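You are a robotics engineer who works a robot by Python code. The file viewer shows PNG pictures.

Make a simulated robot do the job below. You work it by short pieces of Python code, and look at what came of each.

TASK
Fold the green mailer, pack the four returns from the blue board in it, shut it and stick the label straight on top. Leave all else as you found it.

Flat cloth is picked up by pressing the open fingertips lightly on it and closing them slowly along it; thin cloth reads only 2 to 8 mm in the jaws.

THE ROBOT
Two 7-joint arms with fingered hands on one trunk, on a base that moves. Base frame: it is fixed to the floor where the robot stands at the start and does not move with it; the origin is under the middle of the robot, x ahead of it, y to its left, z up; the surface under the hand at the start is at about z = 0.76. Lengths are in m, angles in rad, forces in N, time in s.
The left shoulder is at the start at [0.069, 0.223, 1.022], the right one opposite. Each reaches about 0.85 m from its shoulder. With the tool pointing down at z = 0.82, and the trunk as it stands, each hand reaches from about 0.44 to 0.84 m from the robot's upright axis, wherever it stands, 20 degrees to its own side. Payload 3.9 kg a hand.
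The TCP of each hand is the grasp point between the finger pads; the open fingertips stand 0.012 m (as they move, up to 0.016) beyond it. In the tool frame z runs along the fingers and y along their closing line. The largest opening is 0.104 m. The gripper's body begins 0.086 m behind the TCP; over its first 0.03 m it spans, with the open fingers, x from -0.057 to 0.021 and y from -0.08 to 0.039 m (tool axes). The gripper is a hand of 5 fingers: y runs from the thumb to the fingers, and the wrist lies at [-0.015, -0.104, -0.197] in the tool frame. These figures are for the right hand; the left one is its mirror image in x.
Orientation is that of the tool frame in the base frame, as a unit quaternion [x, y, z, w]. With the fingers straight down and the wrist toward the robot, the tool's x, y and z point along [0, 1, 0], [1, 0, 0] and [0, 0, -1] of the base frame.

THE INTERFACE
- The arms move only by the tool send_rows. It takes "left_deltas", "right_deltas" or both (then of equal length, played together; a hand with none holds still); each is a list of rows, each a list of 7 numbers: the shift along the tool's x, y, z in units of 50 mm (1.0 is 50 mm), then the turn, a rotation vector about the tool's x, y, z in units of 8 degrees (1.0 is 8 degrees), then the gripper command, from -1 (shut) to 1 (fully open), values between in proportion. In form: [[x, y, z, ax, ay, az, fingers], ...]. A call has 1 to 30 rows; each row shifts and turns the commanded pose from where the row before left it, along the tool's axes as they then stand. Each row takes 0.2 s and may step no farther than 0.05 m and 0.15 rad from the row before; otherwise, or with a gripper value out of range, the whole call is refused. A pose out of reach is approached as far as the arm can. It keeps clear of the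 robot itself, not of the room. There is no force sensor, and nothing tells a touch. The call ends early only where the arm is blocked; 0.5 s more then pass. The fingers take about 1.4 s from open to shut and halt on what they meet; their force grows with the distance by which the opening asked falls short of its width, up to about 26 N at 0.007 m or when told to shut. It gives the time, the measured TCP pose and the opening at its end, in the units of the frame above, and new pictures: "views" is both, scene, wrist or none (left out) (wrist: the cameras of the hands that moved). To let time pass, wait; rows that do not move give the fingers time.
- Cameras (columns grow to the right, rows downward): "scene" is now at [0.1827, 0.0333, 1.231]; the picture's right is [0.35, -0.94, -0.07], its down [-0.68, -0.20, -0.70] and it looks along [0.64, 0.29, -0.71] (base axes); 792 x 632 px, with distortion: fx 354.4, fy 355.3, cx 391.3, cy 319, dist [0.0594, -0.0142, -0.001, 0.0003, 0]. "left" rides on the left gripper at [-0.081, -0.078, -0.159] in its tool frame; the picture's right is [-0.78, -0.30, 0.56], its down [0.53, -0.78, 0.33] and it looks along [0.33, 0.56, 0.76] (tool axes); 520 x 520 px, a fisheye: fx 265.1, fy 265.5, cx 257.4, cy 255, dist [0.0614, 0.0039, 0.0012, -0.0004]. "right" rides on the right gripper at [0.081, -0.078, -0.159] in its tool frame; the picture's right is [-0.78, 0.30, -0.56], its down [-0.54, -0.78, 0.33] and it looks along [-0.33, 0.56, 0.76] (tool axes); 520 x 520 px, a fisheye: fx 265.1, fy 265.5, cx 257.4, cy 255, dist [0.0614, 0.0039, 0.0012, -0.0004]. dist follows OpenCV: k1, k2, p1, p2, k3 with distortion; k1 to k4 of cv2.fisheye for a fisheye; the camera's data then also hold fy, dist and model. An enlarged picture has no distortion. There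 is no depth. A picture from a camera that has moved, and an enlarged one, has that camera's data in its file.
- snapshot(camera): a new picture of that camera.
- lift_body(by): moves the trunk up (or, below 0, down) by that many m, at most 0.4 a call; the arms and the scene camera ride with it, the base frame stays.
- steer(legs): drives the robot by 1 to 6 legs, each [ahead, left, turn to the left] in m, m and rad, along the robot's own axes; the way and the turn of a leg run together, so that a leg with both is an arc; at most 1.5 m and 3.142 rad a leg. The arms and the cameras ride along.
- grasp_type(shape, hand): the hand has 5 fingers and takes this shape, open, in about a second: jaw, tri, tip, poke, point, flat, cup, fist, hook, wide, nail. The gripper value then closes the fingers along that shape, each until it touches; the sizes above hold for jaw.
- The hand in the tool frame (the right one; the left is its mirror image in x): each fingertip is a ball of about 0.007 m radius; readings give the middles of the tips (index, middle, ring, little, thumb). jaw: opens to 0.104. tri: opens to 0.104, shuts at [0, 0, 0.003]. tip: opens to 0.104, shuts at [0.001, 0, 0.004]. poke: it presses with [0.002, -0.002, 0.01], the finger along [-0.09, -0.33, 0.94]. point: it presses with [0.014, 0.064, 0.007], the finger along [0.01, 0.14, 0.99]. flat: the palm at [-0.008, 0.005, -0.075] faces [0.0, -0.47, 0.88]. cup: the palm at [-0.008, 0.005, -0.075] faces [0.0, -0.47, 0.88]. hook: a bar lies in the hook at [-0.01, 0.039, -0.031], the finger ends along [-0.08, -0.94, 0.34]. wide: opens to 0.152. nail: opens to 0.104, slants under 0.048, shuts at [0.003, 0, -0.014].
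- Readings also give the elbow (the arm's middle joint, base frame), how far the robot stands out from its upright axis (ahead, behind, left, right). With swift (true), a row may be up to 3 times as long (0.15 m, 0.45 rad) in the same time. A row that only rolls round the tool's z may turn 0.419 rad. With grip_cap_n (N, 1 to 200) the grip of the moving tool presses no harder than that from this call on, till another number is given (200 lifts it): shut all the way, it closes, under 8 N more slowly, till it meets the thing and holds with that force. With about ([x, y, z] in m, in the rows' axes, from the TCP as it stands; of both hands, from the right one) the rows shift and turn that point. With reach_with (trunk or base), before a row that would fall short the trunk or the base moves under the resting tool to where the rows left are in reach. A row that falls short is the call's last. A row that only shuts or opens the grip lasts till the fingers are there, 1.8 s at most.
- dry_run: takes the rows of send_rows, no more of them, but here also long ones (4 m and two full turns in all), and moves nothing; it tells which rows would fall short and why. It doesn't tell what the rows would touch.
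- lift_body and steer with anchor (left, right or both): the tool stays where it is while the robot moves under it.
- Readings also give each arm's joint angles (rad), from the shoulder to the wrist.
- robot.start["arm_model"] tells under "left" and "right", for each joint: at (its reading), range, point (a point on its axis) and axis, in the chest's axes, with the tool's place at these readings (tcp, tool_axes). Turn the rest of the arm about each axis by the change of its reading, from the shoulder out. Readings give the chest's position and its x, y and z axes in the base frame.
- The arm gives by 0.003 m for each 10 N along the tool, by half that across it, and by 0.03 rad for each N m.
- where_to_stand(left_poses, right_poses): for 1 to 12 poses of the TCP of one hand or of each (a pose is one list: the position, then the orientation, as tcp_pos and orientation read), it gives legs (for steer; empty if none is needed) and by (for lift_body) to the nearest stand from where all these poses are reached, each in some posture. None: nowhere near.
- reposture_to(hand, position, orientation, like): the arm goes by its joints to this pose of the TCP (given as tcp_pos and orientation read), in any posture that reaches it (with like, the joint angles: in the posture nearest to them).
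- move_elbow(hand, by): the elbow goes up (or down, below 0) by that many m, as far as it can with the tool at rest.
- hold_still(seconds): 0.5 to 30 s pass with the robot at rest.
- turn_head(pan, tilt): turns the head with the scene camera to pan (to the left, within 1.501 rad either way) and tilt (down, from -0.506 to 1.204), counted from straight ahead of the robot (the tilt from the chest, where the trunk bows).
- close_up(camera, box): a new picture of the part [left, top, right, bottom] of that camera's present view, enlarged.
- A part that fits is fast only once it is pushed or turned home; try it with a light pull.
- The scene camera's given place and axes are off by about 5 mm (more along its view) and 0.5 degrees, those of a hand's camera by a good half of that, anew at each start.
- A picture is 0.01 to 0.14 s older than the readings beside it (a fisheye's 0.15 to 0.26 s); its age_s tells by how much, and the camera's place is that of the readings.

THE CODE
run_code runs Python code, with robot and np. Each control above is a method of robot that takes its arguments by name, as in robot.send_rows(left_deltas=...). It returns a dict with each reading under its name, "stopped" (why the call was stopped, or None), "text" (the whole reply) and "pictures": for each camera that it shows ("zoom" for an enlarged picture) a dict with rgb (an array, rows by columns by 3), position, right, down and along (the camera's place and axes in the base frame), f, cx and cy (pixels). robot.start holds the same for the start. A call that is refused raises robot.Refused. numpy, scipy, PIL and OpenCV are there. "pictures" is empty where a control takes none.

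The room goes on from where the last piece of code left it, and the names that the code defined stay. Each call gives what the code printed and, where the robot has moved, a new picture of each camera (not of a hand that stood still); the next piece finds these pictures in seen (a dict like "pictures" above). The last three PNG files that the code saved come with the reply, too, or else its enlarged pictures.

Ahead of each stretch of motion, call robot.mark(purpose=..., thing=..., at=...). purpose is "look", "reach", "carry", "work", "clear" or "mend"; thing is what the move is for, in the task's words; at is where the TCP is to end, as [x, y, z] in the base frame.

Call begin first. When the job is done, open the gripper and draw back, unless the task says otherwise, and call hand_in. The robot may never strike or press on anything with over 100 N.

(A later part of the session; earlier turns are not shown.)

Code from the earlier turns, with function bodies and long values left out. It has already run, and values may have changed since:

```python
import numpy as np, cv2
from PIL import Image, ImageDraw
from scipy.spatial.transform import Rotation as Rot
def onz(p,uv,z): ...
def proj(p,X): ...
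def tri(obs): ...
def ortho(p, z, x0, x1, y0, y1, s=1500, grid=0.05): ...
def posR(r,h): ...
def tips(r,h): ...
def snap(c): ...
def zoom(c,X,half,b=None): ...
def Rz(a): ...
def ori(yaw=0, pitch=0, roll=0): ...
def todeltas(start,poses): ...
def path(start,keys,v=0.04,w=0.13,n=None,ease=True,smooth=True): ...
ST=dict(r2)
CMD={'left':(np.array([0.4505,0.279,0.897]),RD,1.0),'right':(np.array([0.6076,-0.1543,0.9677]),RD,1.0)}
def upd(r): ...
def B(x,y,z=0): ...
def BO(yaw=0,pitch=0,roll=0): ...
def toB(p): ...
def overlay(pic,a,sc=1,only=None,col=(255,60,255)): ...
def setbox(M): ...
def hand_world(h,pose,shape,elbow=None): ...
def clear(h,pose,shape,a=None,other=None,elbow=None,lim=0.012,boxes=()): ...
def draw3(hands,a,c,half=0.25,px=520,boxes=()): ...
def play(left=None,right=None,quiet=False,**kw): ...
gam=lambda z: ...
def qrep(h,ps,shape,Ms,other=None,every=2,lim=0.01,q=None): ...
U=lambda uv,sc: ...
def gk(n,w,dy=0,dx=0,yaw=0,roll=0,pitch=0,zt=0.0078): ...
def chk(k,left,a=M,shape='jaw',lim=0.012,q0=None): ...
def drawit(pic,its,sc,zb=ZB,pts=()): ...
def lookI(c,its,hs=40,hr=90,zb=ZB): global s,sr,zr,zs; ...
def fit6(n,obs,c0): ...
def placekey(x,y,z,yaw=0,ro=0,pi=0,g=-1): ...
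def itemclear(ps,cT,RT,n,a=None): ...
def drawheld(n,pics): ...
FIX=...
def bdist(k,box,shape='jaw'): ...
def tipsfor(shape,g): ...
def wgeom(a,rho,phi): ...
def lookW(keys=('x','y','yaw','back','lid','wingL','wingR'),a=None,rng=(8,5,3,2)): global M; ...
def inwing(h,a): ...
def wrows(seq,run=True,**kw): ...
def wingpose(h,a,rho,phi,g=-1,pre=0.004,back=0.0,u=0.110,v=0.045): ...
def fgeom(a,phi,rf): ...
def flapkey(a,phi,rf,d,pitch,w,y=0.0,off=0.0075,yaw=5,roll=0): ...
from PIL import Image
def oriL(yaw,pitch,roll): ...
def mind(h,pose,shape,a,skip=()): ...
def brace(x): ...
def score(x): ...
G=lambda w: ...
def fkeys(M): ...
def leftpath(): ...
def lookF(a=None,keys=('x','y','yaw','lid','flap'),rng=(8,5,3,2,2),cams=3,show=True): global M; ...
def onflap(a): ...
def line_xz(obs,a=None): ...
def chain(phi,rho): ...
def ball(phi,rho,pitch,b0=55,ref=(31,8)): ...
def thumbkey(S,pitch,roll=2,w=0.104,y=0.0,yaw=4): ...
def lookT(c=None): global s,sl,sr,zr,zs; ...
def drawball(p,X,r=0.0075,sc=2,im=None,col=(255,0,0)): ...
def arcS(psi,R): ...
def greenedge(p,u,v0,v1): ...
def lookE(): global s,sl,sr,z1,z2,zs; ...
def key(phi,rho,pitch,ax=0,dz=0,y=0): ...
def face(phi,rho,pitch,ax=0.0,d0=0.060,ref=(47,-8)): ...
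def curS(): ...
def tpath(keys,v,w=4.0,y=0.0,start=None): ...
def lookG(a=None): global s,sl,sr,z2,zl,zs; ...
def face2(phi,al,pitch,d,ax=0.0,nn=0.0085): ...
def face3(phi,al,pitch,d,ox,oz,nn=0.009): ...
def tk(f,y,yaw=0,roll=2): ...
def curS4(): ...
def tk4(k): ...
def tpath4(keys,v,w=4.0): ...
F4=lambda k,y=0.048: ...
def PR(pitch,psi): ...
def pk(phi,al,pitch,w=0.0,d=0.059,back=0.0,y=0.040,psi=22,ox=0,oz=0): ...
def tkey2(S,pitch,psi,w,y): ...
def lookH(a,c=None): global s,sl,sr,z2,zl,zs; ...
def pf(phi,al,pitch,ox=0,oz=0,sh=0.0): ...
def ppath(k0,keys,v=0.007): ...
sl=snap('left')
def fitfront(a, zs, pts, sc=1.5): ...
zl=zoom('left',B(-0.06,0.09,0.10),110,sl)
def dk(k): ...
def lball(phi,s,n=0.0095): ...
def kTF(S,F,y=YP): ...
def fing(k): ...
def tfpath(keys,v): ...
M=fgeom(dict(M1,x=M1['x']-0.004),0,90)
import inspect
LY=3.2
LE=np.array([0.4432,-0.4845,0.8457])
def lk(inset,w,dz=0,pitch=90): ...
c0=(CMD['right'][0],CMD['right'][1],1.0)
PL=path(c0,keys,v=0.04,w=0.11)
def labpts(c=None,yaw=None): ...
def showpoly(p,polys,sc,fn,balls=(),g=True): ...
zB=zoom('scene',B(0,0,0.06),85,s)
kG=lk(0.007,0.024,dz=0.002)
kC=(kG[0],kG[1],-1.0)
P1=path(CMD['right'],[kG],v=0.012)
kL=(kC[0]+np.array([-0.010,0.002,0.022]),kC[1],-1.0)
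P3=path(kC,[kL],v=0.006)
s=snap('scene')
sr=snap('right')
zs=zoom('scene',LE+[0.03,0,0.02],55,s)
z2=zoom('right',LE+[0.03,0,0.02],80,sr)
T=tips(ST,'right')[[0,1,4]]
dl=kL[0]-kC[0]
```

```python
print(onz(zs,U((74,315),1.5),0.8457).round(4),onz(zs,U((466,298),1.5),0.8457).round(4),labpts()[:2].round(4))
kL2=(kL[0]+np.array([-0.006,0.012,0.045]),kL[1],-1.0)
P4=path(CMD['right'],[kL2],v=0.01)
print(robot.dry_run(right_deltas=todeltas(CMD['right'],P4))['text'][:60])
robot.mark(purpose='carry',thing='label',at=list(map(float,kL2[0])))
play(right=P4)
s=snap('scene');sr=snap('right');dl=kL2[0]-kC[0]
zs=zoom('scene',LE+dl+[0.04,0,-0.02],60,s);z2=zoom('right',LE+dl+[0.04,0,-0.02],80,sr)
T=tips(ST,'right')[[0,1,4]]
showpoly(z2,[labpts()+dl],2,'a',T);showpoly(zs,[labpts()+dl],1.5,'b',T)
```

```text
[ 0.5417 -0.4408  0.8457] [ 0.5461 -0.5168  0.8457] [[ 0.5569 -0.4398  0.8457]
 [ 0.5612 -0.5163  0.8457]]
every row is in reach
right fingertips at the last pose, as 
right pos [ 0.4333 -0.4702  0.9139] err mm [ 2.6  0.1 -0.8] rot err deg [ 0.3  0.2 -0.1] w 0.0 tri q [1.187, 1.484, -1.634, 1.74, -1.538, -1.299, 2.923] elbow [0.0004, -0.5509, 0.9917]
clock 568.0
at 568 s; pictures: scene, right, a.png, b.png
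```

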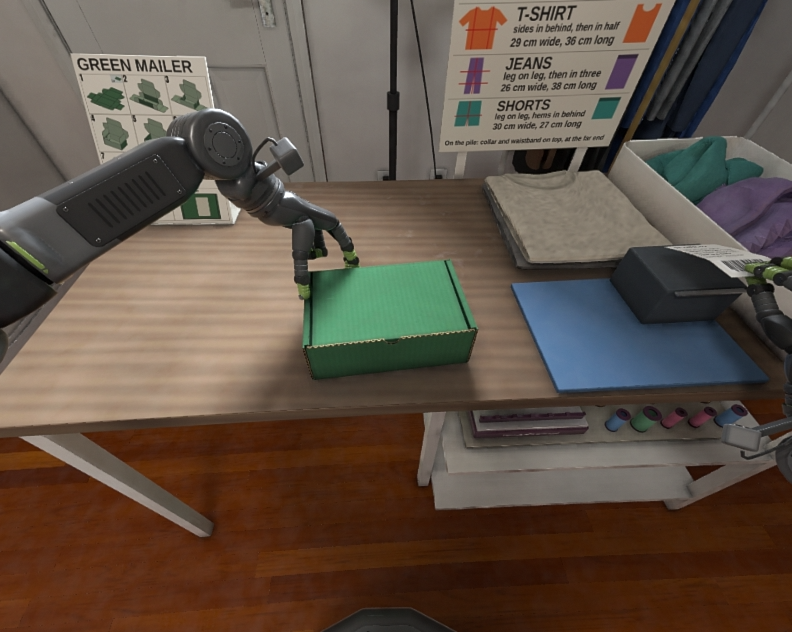

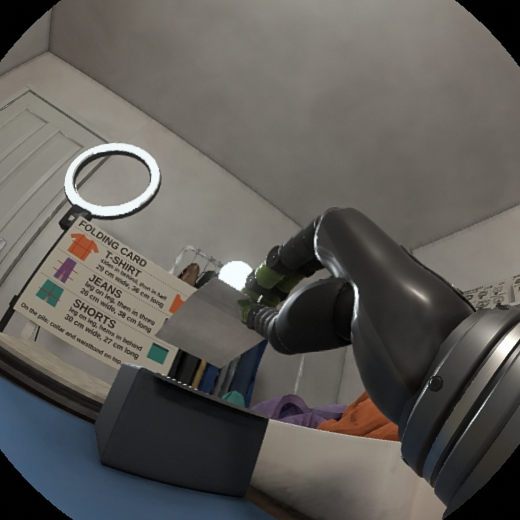

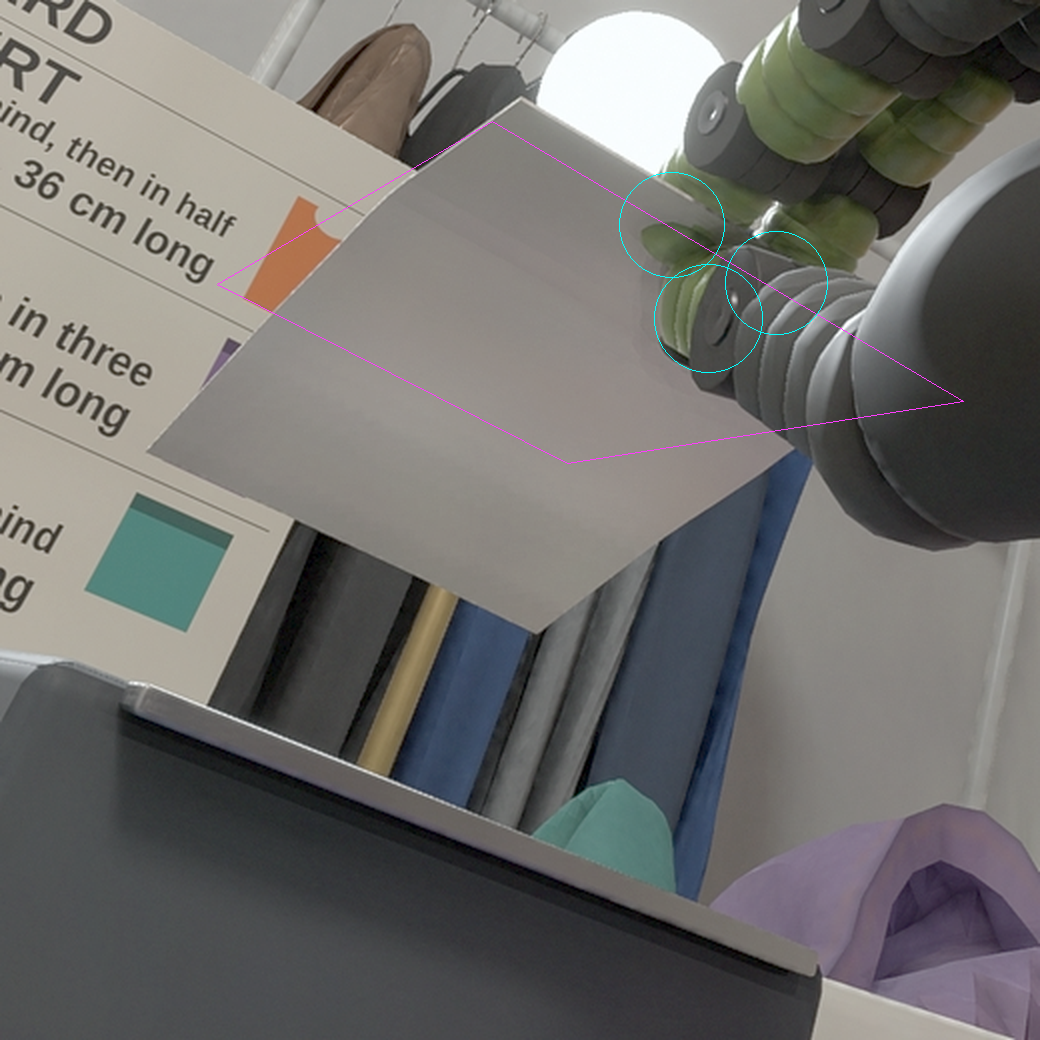

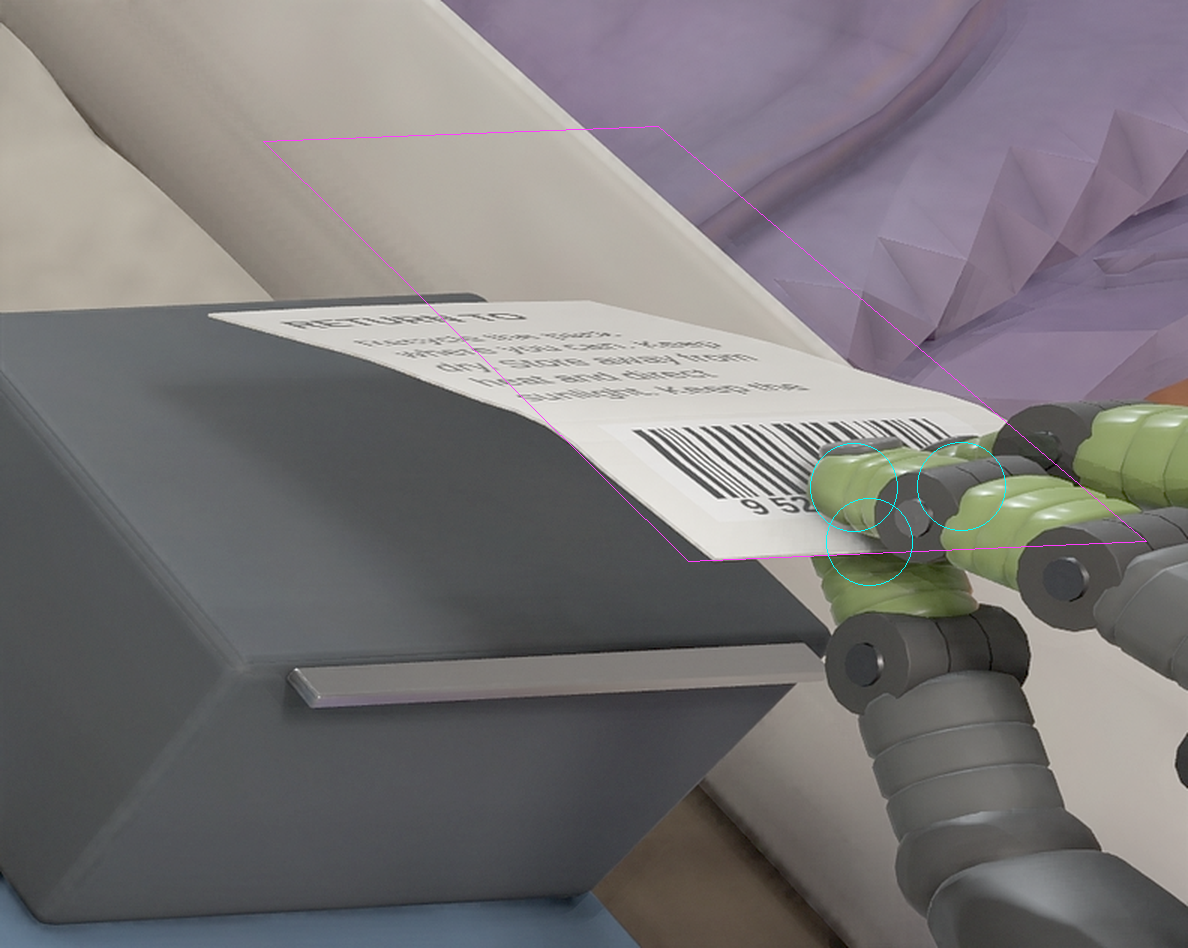

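```python
p,R=posR(ST,'right')
for nm,a,b in (('FL',(208,315),(147,452)),('FR',(590,301),(537,634)),('NL',(714,559),(523,98)),('H1',(552,428),(392,190))):
    X,e=tri([(zs,U(a,1.5)),(z2,U(b,2))])[:2];print(nm,X.round(4),np.round(e*1000,1),'tool',R.inv().apply(X-p).round(4))
# lid corners from the clear view
for nm,uv,z in (('lid BL',(193,272),0.8422),('lid BR',(923,212),0.8422),('wall TL',(130,701),0.8415),('wall TR',(1110,598),0.8415),('bot L',(187,878),0.761),('bot R',(1056,779),0.761)):
    print(nm,toB(onz(zB,U(uv,1.5),z)).round(4))
print(fitfront(M,zB,[(130,701),(1110,598),(187,878),(1056,779)]) is None,M['x'],M['y'],M['yaw'])
Image.fromarray(ortho(zB,0.8415,*[]) ) if False else None
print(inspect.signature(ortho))
print(toB(CMD['left'][0]).round(4),CMD['left'][1].as_matrix().round(2))
```

```text
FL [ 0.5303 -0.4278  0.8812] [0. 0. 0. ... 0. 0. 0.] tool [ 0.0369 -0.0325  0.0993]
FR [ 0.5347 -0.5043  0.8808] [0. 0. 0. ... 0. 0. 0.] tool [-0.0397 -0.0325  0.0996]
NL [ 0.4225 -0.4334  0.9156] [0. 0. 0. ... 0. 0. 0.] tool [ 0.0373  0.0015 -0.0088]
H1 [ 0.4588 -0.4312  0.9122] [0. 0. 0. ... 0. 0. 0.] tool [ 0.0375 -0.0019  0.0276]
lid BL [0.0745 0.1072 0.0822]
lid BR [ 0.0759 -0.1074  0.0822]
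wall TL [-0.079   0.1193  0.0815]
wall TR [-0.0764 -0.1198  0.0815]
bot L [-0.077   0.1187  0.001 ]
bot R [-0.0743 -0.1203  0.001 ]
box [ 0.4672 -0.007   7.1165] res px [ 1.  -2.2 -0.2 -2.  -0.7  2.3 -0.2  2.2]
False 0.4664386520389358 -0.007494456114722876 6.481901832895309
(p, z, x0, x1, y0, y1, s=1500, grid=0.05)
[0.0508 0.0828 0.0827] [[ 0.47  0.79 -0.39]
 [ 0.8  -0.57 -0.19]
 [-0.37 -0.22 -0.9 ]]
at 568 s; pictures: none, as the robot has not moved
```

```python
M=dict(M,x=0.4670,y=-0.0073,yaw=7.0);setbox(M)
def rk(x,z,pitch,g=-1.0,y=0.0013,yaw=0): return (B(x,y,z),BO(yaw,pitch,0),g)
kH=rk(-0.0415,0.1265,90)
PRr=path(CMD['right'],[(np.array([0.428,-0.30,0.918]),ori(4.5,90,0),-1.0),(np.array([0.426,-0.12,0.902]),ori(6.3,90,0),-1.0),kH],v=0.03)
RL=ori(-38,0,0);print(RL.as_matrix().round(2))
def lkk(x,y,z,g=-1.0): return (B(x,y,z),RL,g)
cl=CMD['left']
PLl=path(cl,[(cl[0]+np.array([0.003,0.001,0.028]),cl[1],cl[2]),(B(0.056,0.045,0.135),Rot.from_rotvec((RL*cl[1].inv()).as_rotvec()*0.6)*cl[1],G(0.04)),lkk(0.048,0.004,0.128)],n=len(PRr))
print(len(PRr),len(PLl))
for a,b in zip(PLl,PRr): print(toB(a[0]).round(3),round(a[2],2),clear('left',a,'tri',M,other=hand_world('right',b,'tri')),'||',b[0].round(3),clear('right',b,'tri',M,boxes=FIX[:3]))
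kF=rk(-0.0452,0.105,70);print(clear('right',kF,'tri',M),'|',clear('left',lkk(0.04,0,0.092),'tri',M,other=hand_world('right',kF,'tri')))
r=robot.dry_run(left_deltas=todeltas(cl,PLl+path(PLl[-1],[lkk(0.04,0,0.092),lkk(-0.04,0,0.092)],n=6)),right_deltas=todeltas(CMD['right'],PRr+path(kH,[kF],n=6)));print(r['text'][:200])
q=qrep('right',PRr+path(kH,[kF],n=6),'tri',M,every=3);q=qrep('left',PLl,'tri',M,every=4)
draw3([hand_world('right',kF,'tri'),hand_world('left',lkk(0.04,0,0.092),'tri')],M,B(0,0.0,0.15),0.25).save('/workdir/a.png')
```

```text
[[ 0.62  0.79  0.  ]
 [ 0.79 -0.62  0.  ]
 [ 0.    0.   -1.  ]]
17 17
[0.052 0.083 0.091] 0.81 back:i3 1 | lid:i3 2 | spL:t3 11 || [ 0.43  -0.456  0.915] 
[0.054 0.083 0.107] 0.81 back:i3 10 | lid:i3 10 || [ 0.43  -0.427  0.917] 
[0.055 0.082 0.114] 0.74  || [ 0.429 -0.398  0.917] 
[0.056 0.08  0.119] 0.61  || [ 0.429 -0.369  0.918] 
[0.056 0.077 0.123] 0.48  || [ 0.429 -0.341  0.918] 
[0.057 0.072 0.127] 0.35  || [ 0.428 -0.312  0.918] 
[0.057 0.066 0.13 ] 0.22  || [ 0.428 -0.283  0.918] 
[0.057 0.06  0.133] 0.09  || [ 0.427 -0.254  0.916] 
[0.057 0.054 0.134] -0.04  || [ 0.427 -0.226  0.914] 
[0.056 0.048 0.135] -0.16  || [ 0.427 -0.197  0.911] 
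[0.056 0.042 0.135] -0.29  || [ 0.426 -0.168  0.908] 
[0.055 0.036 0.135] -0.42  || [ 0.426 -0.14   0.904] 
[0.054 0.03  0.134] -0.55  || [ 0.426 -0.111  0.901] 
[0.052 0.023 0.133] -0.68  || [ 0.426 -0.082  0.897] 
[0.051 0.015 0.132] -0.81  || [ 0.426 -0.054  0.893] 
[0.049 0.008 0.129] -0.94  || [ 0.426 -0.025  0.889] 
[0.048 0.004 0.128] -1.0  || [ 0.426 -0.011  0.886] lid:t2 10 | flap:t2 11
front:t2 7,t3 8 | lid:t2 2,t3 4 | flap:t2 4,t3 5 | lid:m3 -1,t3 -0,i3 0
every row is in reach
left fingertips at the last pose, as now bent (base frame): [[0.466, -0.053, 0.848], [0.476, -0.039, 0.848], [0.437, 0.012, 0.908], [0.442, 0.021, 0.914], [0.384, 0.021, 0.849]]

0 [ 0.43  -0.456  0.915] [ 1.19  1.47 -1.63  1.78 -1.53 -1.3   2.87] e0 
3 [ 0.429 -0.369  0.918] [ 1.18  1.38 -1.63  1.97 -1.46 -1.32  2.59] e0 
6 [ 0.428 -0.283  0.918] [ 1.18  1.22 -1.63  2.08 -1.4  -1.36  2.32] e0 
9 [ 0.427 -0.197  0.911] [ 1.16  0.99 -1.63  2.11 -1.36 -1.42  2.08] e0 
12 [ 0.426 -0.111  0.901] [ 1.14  0.73 -1.63  2.05 -1.35 -1.46  1.9 ] e0 
15 [ 0.426 -0.025  0.889] [ 1.11  0.47 -1.63  1.91 -1.35 -1.5   1.78] e0 
18 [ 0.425 -0.011  0.88 ] [ 1.1   0.44 -1.61  1.94 -1.24 -1.48  1.71] e0 lid:t2 9 | flap:t2 10
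21 [ 0.422 -0.011  0.867] [ 1.11  0.45 -1.56  2.06 -1.   -1.47  1.58] e0 front:t2 7,t3 10 | lid:t2 3,t3 5 | flap:t2 5,t3 7
22 [ 0.422 -0.012  0.865] [ 1.11  0.45 -1.55  2.07 -0.95 -1.47  1.56] e0 front:t2 7,t3 8 | lid:t2 2,t3 4 | flap:t2 4,t3 5
0 [0.508 0.081 0.851] [ 1.71  0.49 -1.34  1.14  1.76 -1.27  0.15] e0 back:i3 1 | lid:i3 2
4 [0.514 0.076 0.883] [ 1.77  0.48 -1.34  1.17  1.71 -1.28  0.17] e0 
8 [0.517 0.053 0.894] [ 1.8   0.46 -1.37  1.26  1.61 -1.22  0.23] e0 
12 [0.517 0.029 0.894] [ 1.82  0.44 -1.41  1.35  1.49 -1.16  0.31] e0 
16 [0.514 0.003 0.888] [ 1.84  0.4  -1.46  1.42  1.37 -1.1   0.4 ] e0
at 568 s; pictures: scene, a.png
```

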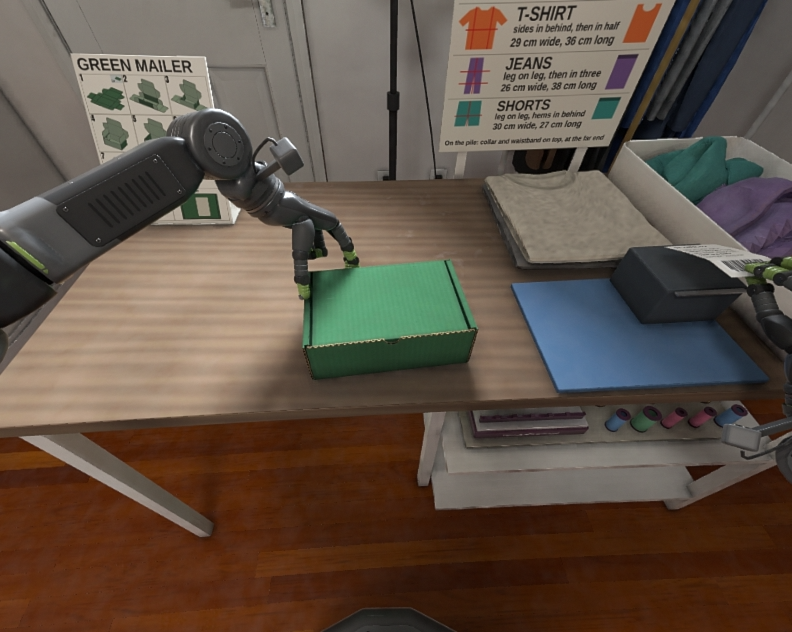

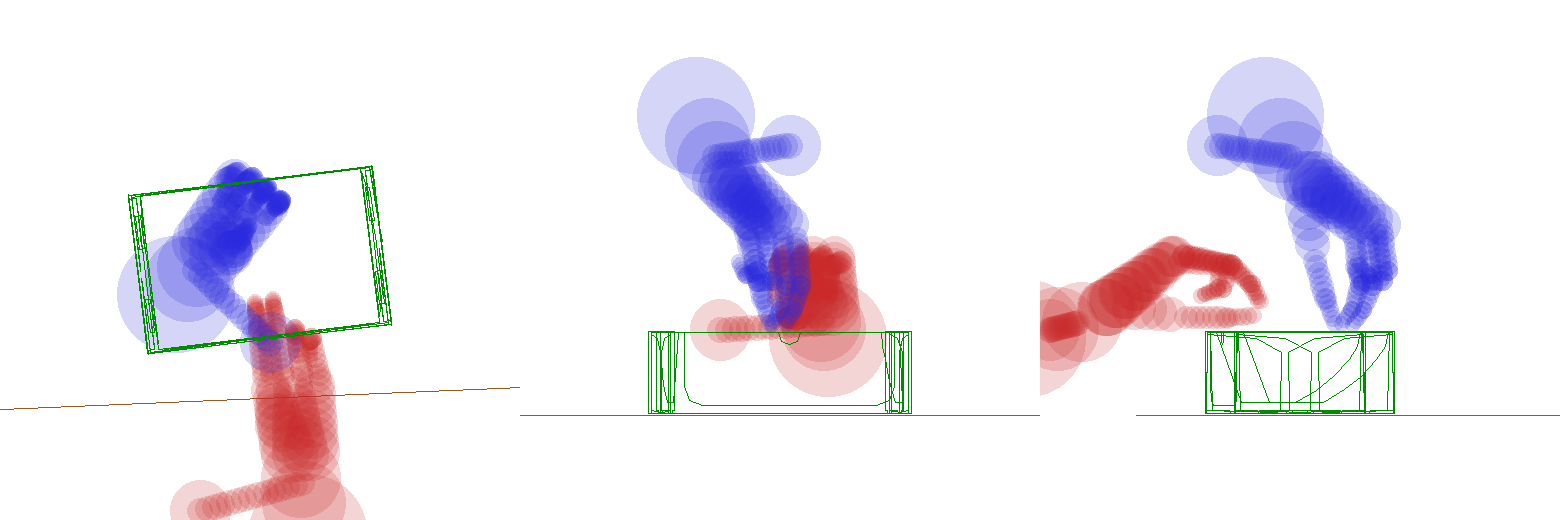

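```python
PLl=path(cl,[(cl[0]+np.array([0.005,0.001,0.010]),cl[1],cl[2]),(cl[0]+np.array([0.006,0.000,0.031]),cl[1],cl[2]),(B(0.057,0.045,0.137),Rot.from_rotvec((RL*cl[1].inv()).as_rotvec()*0.6)*cl[1],G(0.04)),lkk(0.050,0.006,0.130)],n=len(PRr))
robot.mark(purpose='carry',thing='label',at=list(map(float,kF[0])))
play(left=PLl,right=PRr)
def labH():
    p,R=posR(ST,'right');return p+R.apply(np.array([[0.0369,-0.0325,0.0993],[-0.0397,-0.0325,0.0996],[-0.0392,-0.0019,0.029],[-0.0392,0.0015,-0.0088],[0.0373,0.0015,-0.0088],[0.0375,-0.0019,0.029]]))
TGT=np.array([B(x,y,0.0815) for x,y in((0.058,0.0383),(0.058,-0.0383),(-0.058,-0.0383),(-0.058,0.0383))])
LID=np.array([B(x,y,z) for x,y,z in((0.075,0.1075,0.0822),(0.075,-0.1075,0.0822),(-0.0745,-0.1075,0.080),(-0.0745,0.1075,0.080))])
def lookL(lab=True):
    global s,sr,sl,z2,zs,zl
    s=snap('scene');sr=snap('right');sl=snap('left')
    zs=zoom('scene',B(0,0,0.09),75,s);z2=zoom('right',B(-0.01,0,0.095),90,sr);zl=zoom('left',B(-0.01,0,0.085),130,sl)
    P=[TGT,LID]+([labH()] if lab else [])
    showpoly(z2,P,2,'a');showpoly(zs,P,1.5,'b',g=False);showpoly(zl,P,2,'c',g=False)
    print('R',toB(posR(ST,'right')[0]).round(4),toB(tips(ST,'right'))[[0,1,4]].round(4).tolist());print('L',toB(tips(ST,'left'))[[0,1,4]].round(4).tolist())
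lookL();print(toB(labH()).round(4))
```

```text
left pos [0.5174 0.0053 0.8896] err mm [ 1.5  0.6 -0.4] rot err deg [-0.2  0.1 -0.2] w 0.0001 tri q [1.845, 0.398, -1.461, 1.415, 1.372, -1.11, 0.398] elbow [0.2676, 0.3308, 1.0432]
right pos [ 0.4256 -0.0117  0.8868] err mm [-0.1 -0.6  0.3] rot err deg [0.1 0.  0.2] w 0.0 tri q [1.084, 0.435, -1.604, 1.887, -1.368, -1.477, 1.772] elbow [0.1954, -0.3482, 0.8244]
clock 571.9
R [-0.0416  0.0007  0.1268] [[-0.0378, 0.0079, 0.1307], [-0.0384, -0.0102, 0.1304], [-0.0401, -0.0005, 0.1209]]
L [[0.0484, -0.0025, 0.1251], [0.0613, 0.0094, 0.1254], [0.047, 0.0111, 0.1256]]
[[ 0.0575  0.038   0.0944]
 [ 0.0581 -0.0386  0.0942]
 [-0.0125 -0.0384  0.1248]
 [-0.0503 -0.0386  0.1282]
 [-0.0506  0.0379  0.1284]
 [-0.0128  0.0383  0.125 ]]
at 572 s; pictures: scene, right, left, a.png, b.png, c.png
```

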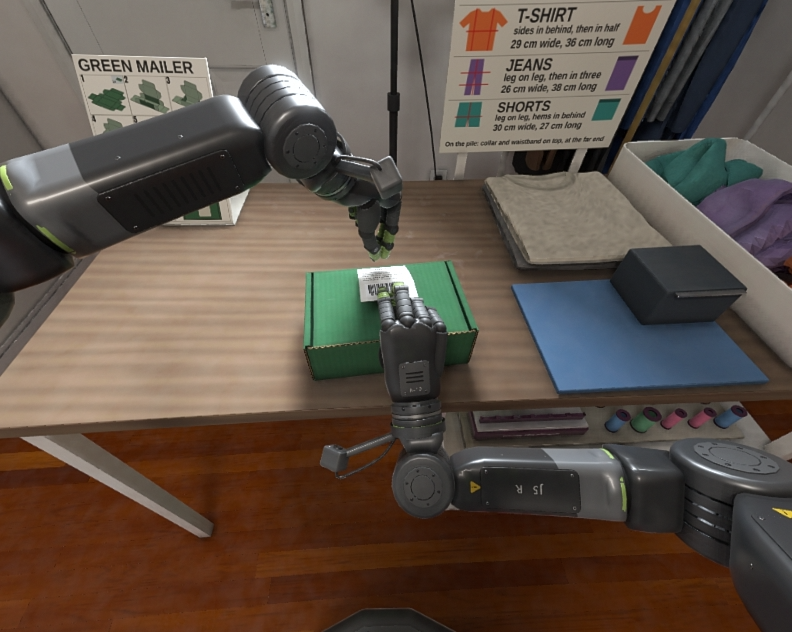

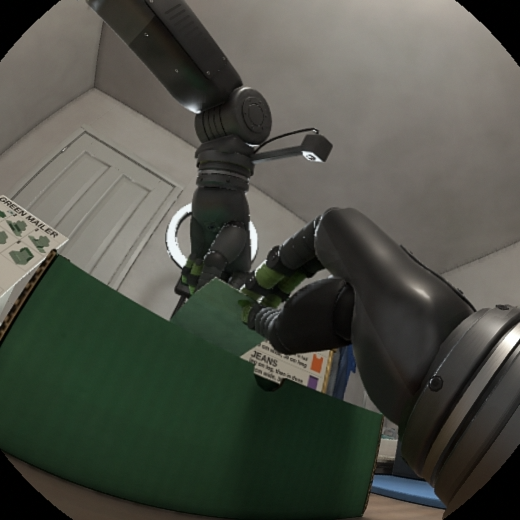

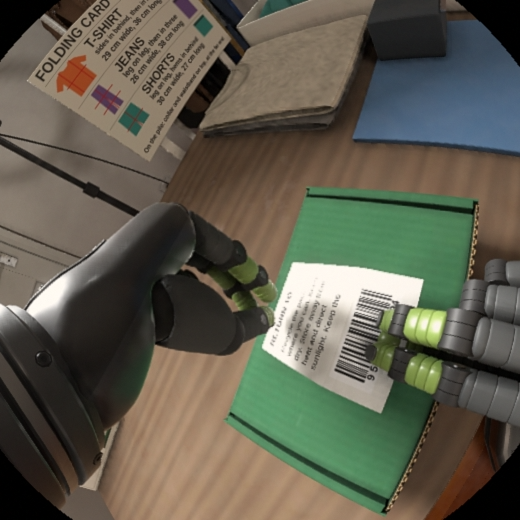

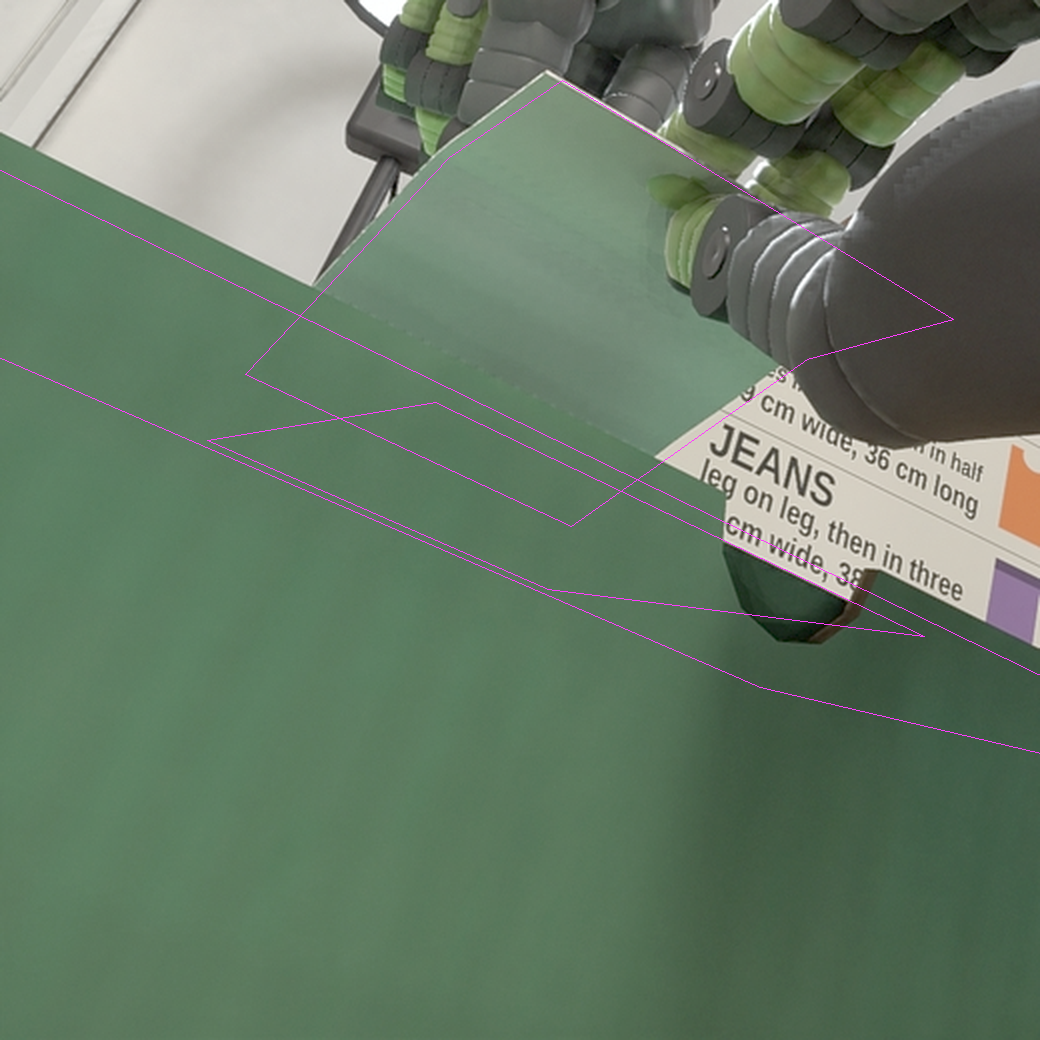

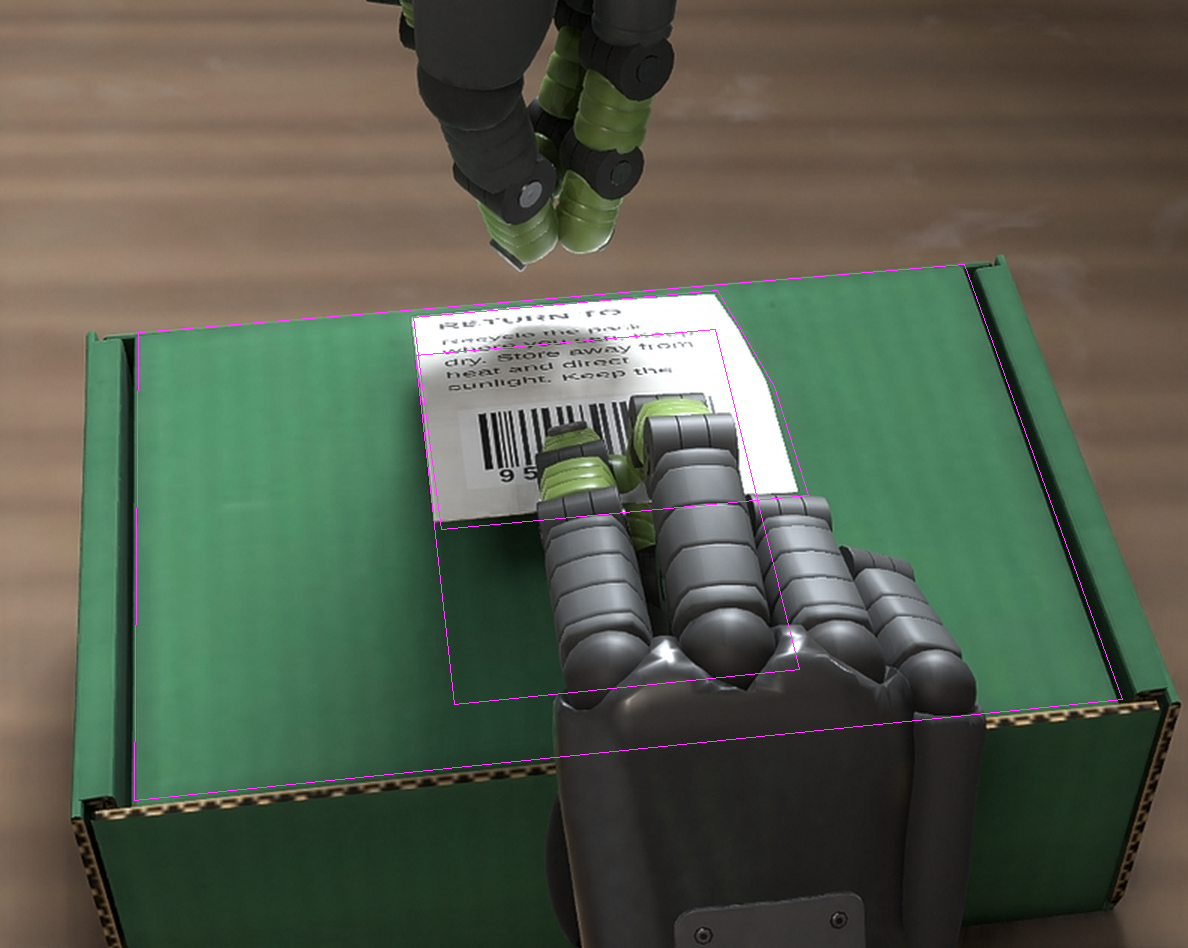

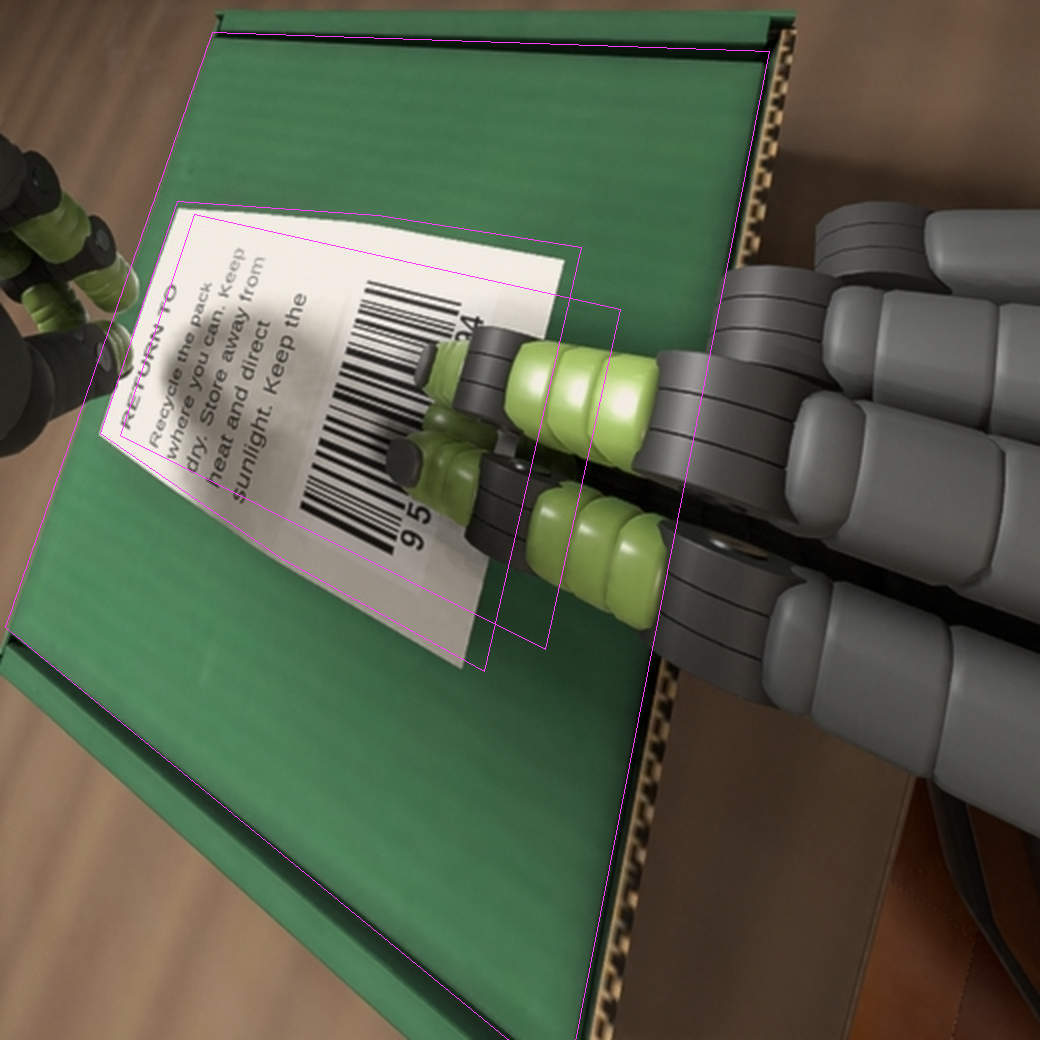

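```python
Q={}
for nm,a,b in (('FL',(413,319),(100,433)),('FR',(713,294),(178,209)),('NR',(797,491),(564,261)),('NL',(433,521),(463,668))):
    Q[nm]=toB(tri([(zs,U(a,1.5)),(zl,U(b,2))])[0]);print(nm,Q[nm].round(4))
ang=lambda v:np.degrees(np.arctan2(v[1],v[0]))
print('long',ang(Q['FL']-Q['NL']),ang(Q['FR']-Q['NR']),'short',ang(Q['FL']-Q['FR'])-90,ang(Q['NL']-Q['NR'])-90)
for p,sc,pts in ((zs,1.5,[(135,333),(966,264),(1120,699),(133,801)]),(zl,2,[(9,631),(213,37),(763,63),(497,1039)])):
    W=np.array([toB(onz(p,U(uv,sc),z)) for uv,z in zip(pts,(0.8422,0.8422,0.838,0.839))]);print(W.round(4).tolist(),ang(W[0]-W[1])-90,ang(W[1]-W[2]),ang(W[0]-W[3]))
```

```text
FL [0.0584 0.0382 0.093 ]
FR [ 0.0573 -0.0368  0.0939]
NR [-0.0481 -0.0361  0.1274]
NL [-0.0475  0.0394  0.1279]
long -0.63934133591275 -0.3641810309269805 short -0.8308488839669366 -0.4336389760986634
[[0.0749, 0.1084, 0.0822], [0.0749, -0.1079, 0.0822], [-0.0726, -0.1079, 0.078], [-0.0737, 0.1079, 0.079]] 0.020036461070120026 -0.02429483682087095 0.18097609604979836
[[0.0734, 0.1078, 0.0822], [0.0741, -0.1056, 0.0822], [-0.074, -0.1055, 0.078], [-0.0635, 0.1094, 0.079]] 0.192474553342862 -0.005917921883896235 -0.6585384572487154
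at 572 s; pictures: none, as the robot has not moved
```

```python
kw=dict(y=-0.0003,yaw=0.5)
kF=rk(-0.0462,0.1055,70,**kw)
Pr=path(CMD['right'],[rk(-0.0400,0.1205,87,**kw),rk(-0.0455,0.1125,79,**kw),kF],v=0.004,w=0.045)
Pl=path(CMD['left'],[lkk(0.039,0.001,0.110)],n=len(Pr))
for a,b in zip(Pl,Pr): print(toB(b[0]).round(4),clear('right',b,'tri',M,other=hand_world('left',a,'tri')))
robot.mark(purpose='carry',thing='label',at=list(map(float,kF[0])))
play(left=Pl,right=Pr)
lookL(False)
```

```text
[-0.0408  0.0007  0.1246] front:t2 12 | lid:t2 9 | flap:t2 10
[-0.04   -0.0002  0.1213] front:t2 10 | lid:t2 7 | flap:t2 7
[-0.0406 -0.0005  0.1185] front:t2 9 | lid:t2 6,t3 11 | flap:t2 7
[-0.0427 -0.0004  0.1161] front:t2 9 | lid:t2 5,t3 9 | flap:t2 7,t3 12
[-0.0448 -0.0003  0.1139] front:t2 9 | lid:t2 5,t3 8 | flap:t2 7,t3 10
[-0.0456 -0.0003  0.1118] front:t2 9,t3 12 | lid:t2 5,t3 7 | flap:t2 6,t3 9
[-0.0459 -0.0003  0.1098] front:t2 8,t3 11 | lid:t2 4,t3 6 | flap:t2 5,t3 8
[-0.0461 -0.0003  0.108 ] front:t2 8,t3 10 | lid:t2 4,t3 5 | flap:t2 5,t3 7
[-0.0462 -0.0003  0.1063] front:t2 8,t3 9 | lid:t2 3,t3 4 | flap:t2 4,t3 6
[-0.0462 -0.0003  0.1055] front:t2 8,t3 9 | lid:t2 3,t3 4 | flap:t2 4,t3 6
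left pos [ 0.5059 -0.0026  0.8706] err mm [ 0.3 -1.   0.6] rot err deg [-0.2  0.1 -0.2] w 0.0001 tri q [1.829, 0.407, -1.499, 1.471, 1.337, -1.073, 0.461] elbow [0.2702, 0.328, 1.0406]
right pos [ 0.4224 -0.0128  0.8655] err mm [1.2 0.4 0. ] rot err deg [0.1 0.2 0.2] w 0.0 tri q [1.084, 0.476, -1.522, 2.098, -0.96, -1.433, 1.546] elbow [0.1904, -0.3587, 0.8285]
clock 574.6
R [-0.0449 -0.      0.1055] [[-0.0416, 0.0068, 0.1066], [-0.04, -0.0091, 0.1081], [-0.0452, -0.0017, 0.0998]]
L [[0.033, -0.0045, 0.1088], [0.0407, 0.0127, 0.1122], [0.0485, -0.0077, 0.1149]]
at 575 s; pictures: scene, right, left, a.png, b.png, c.png
```

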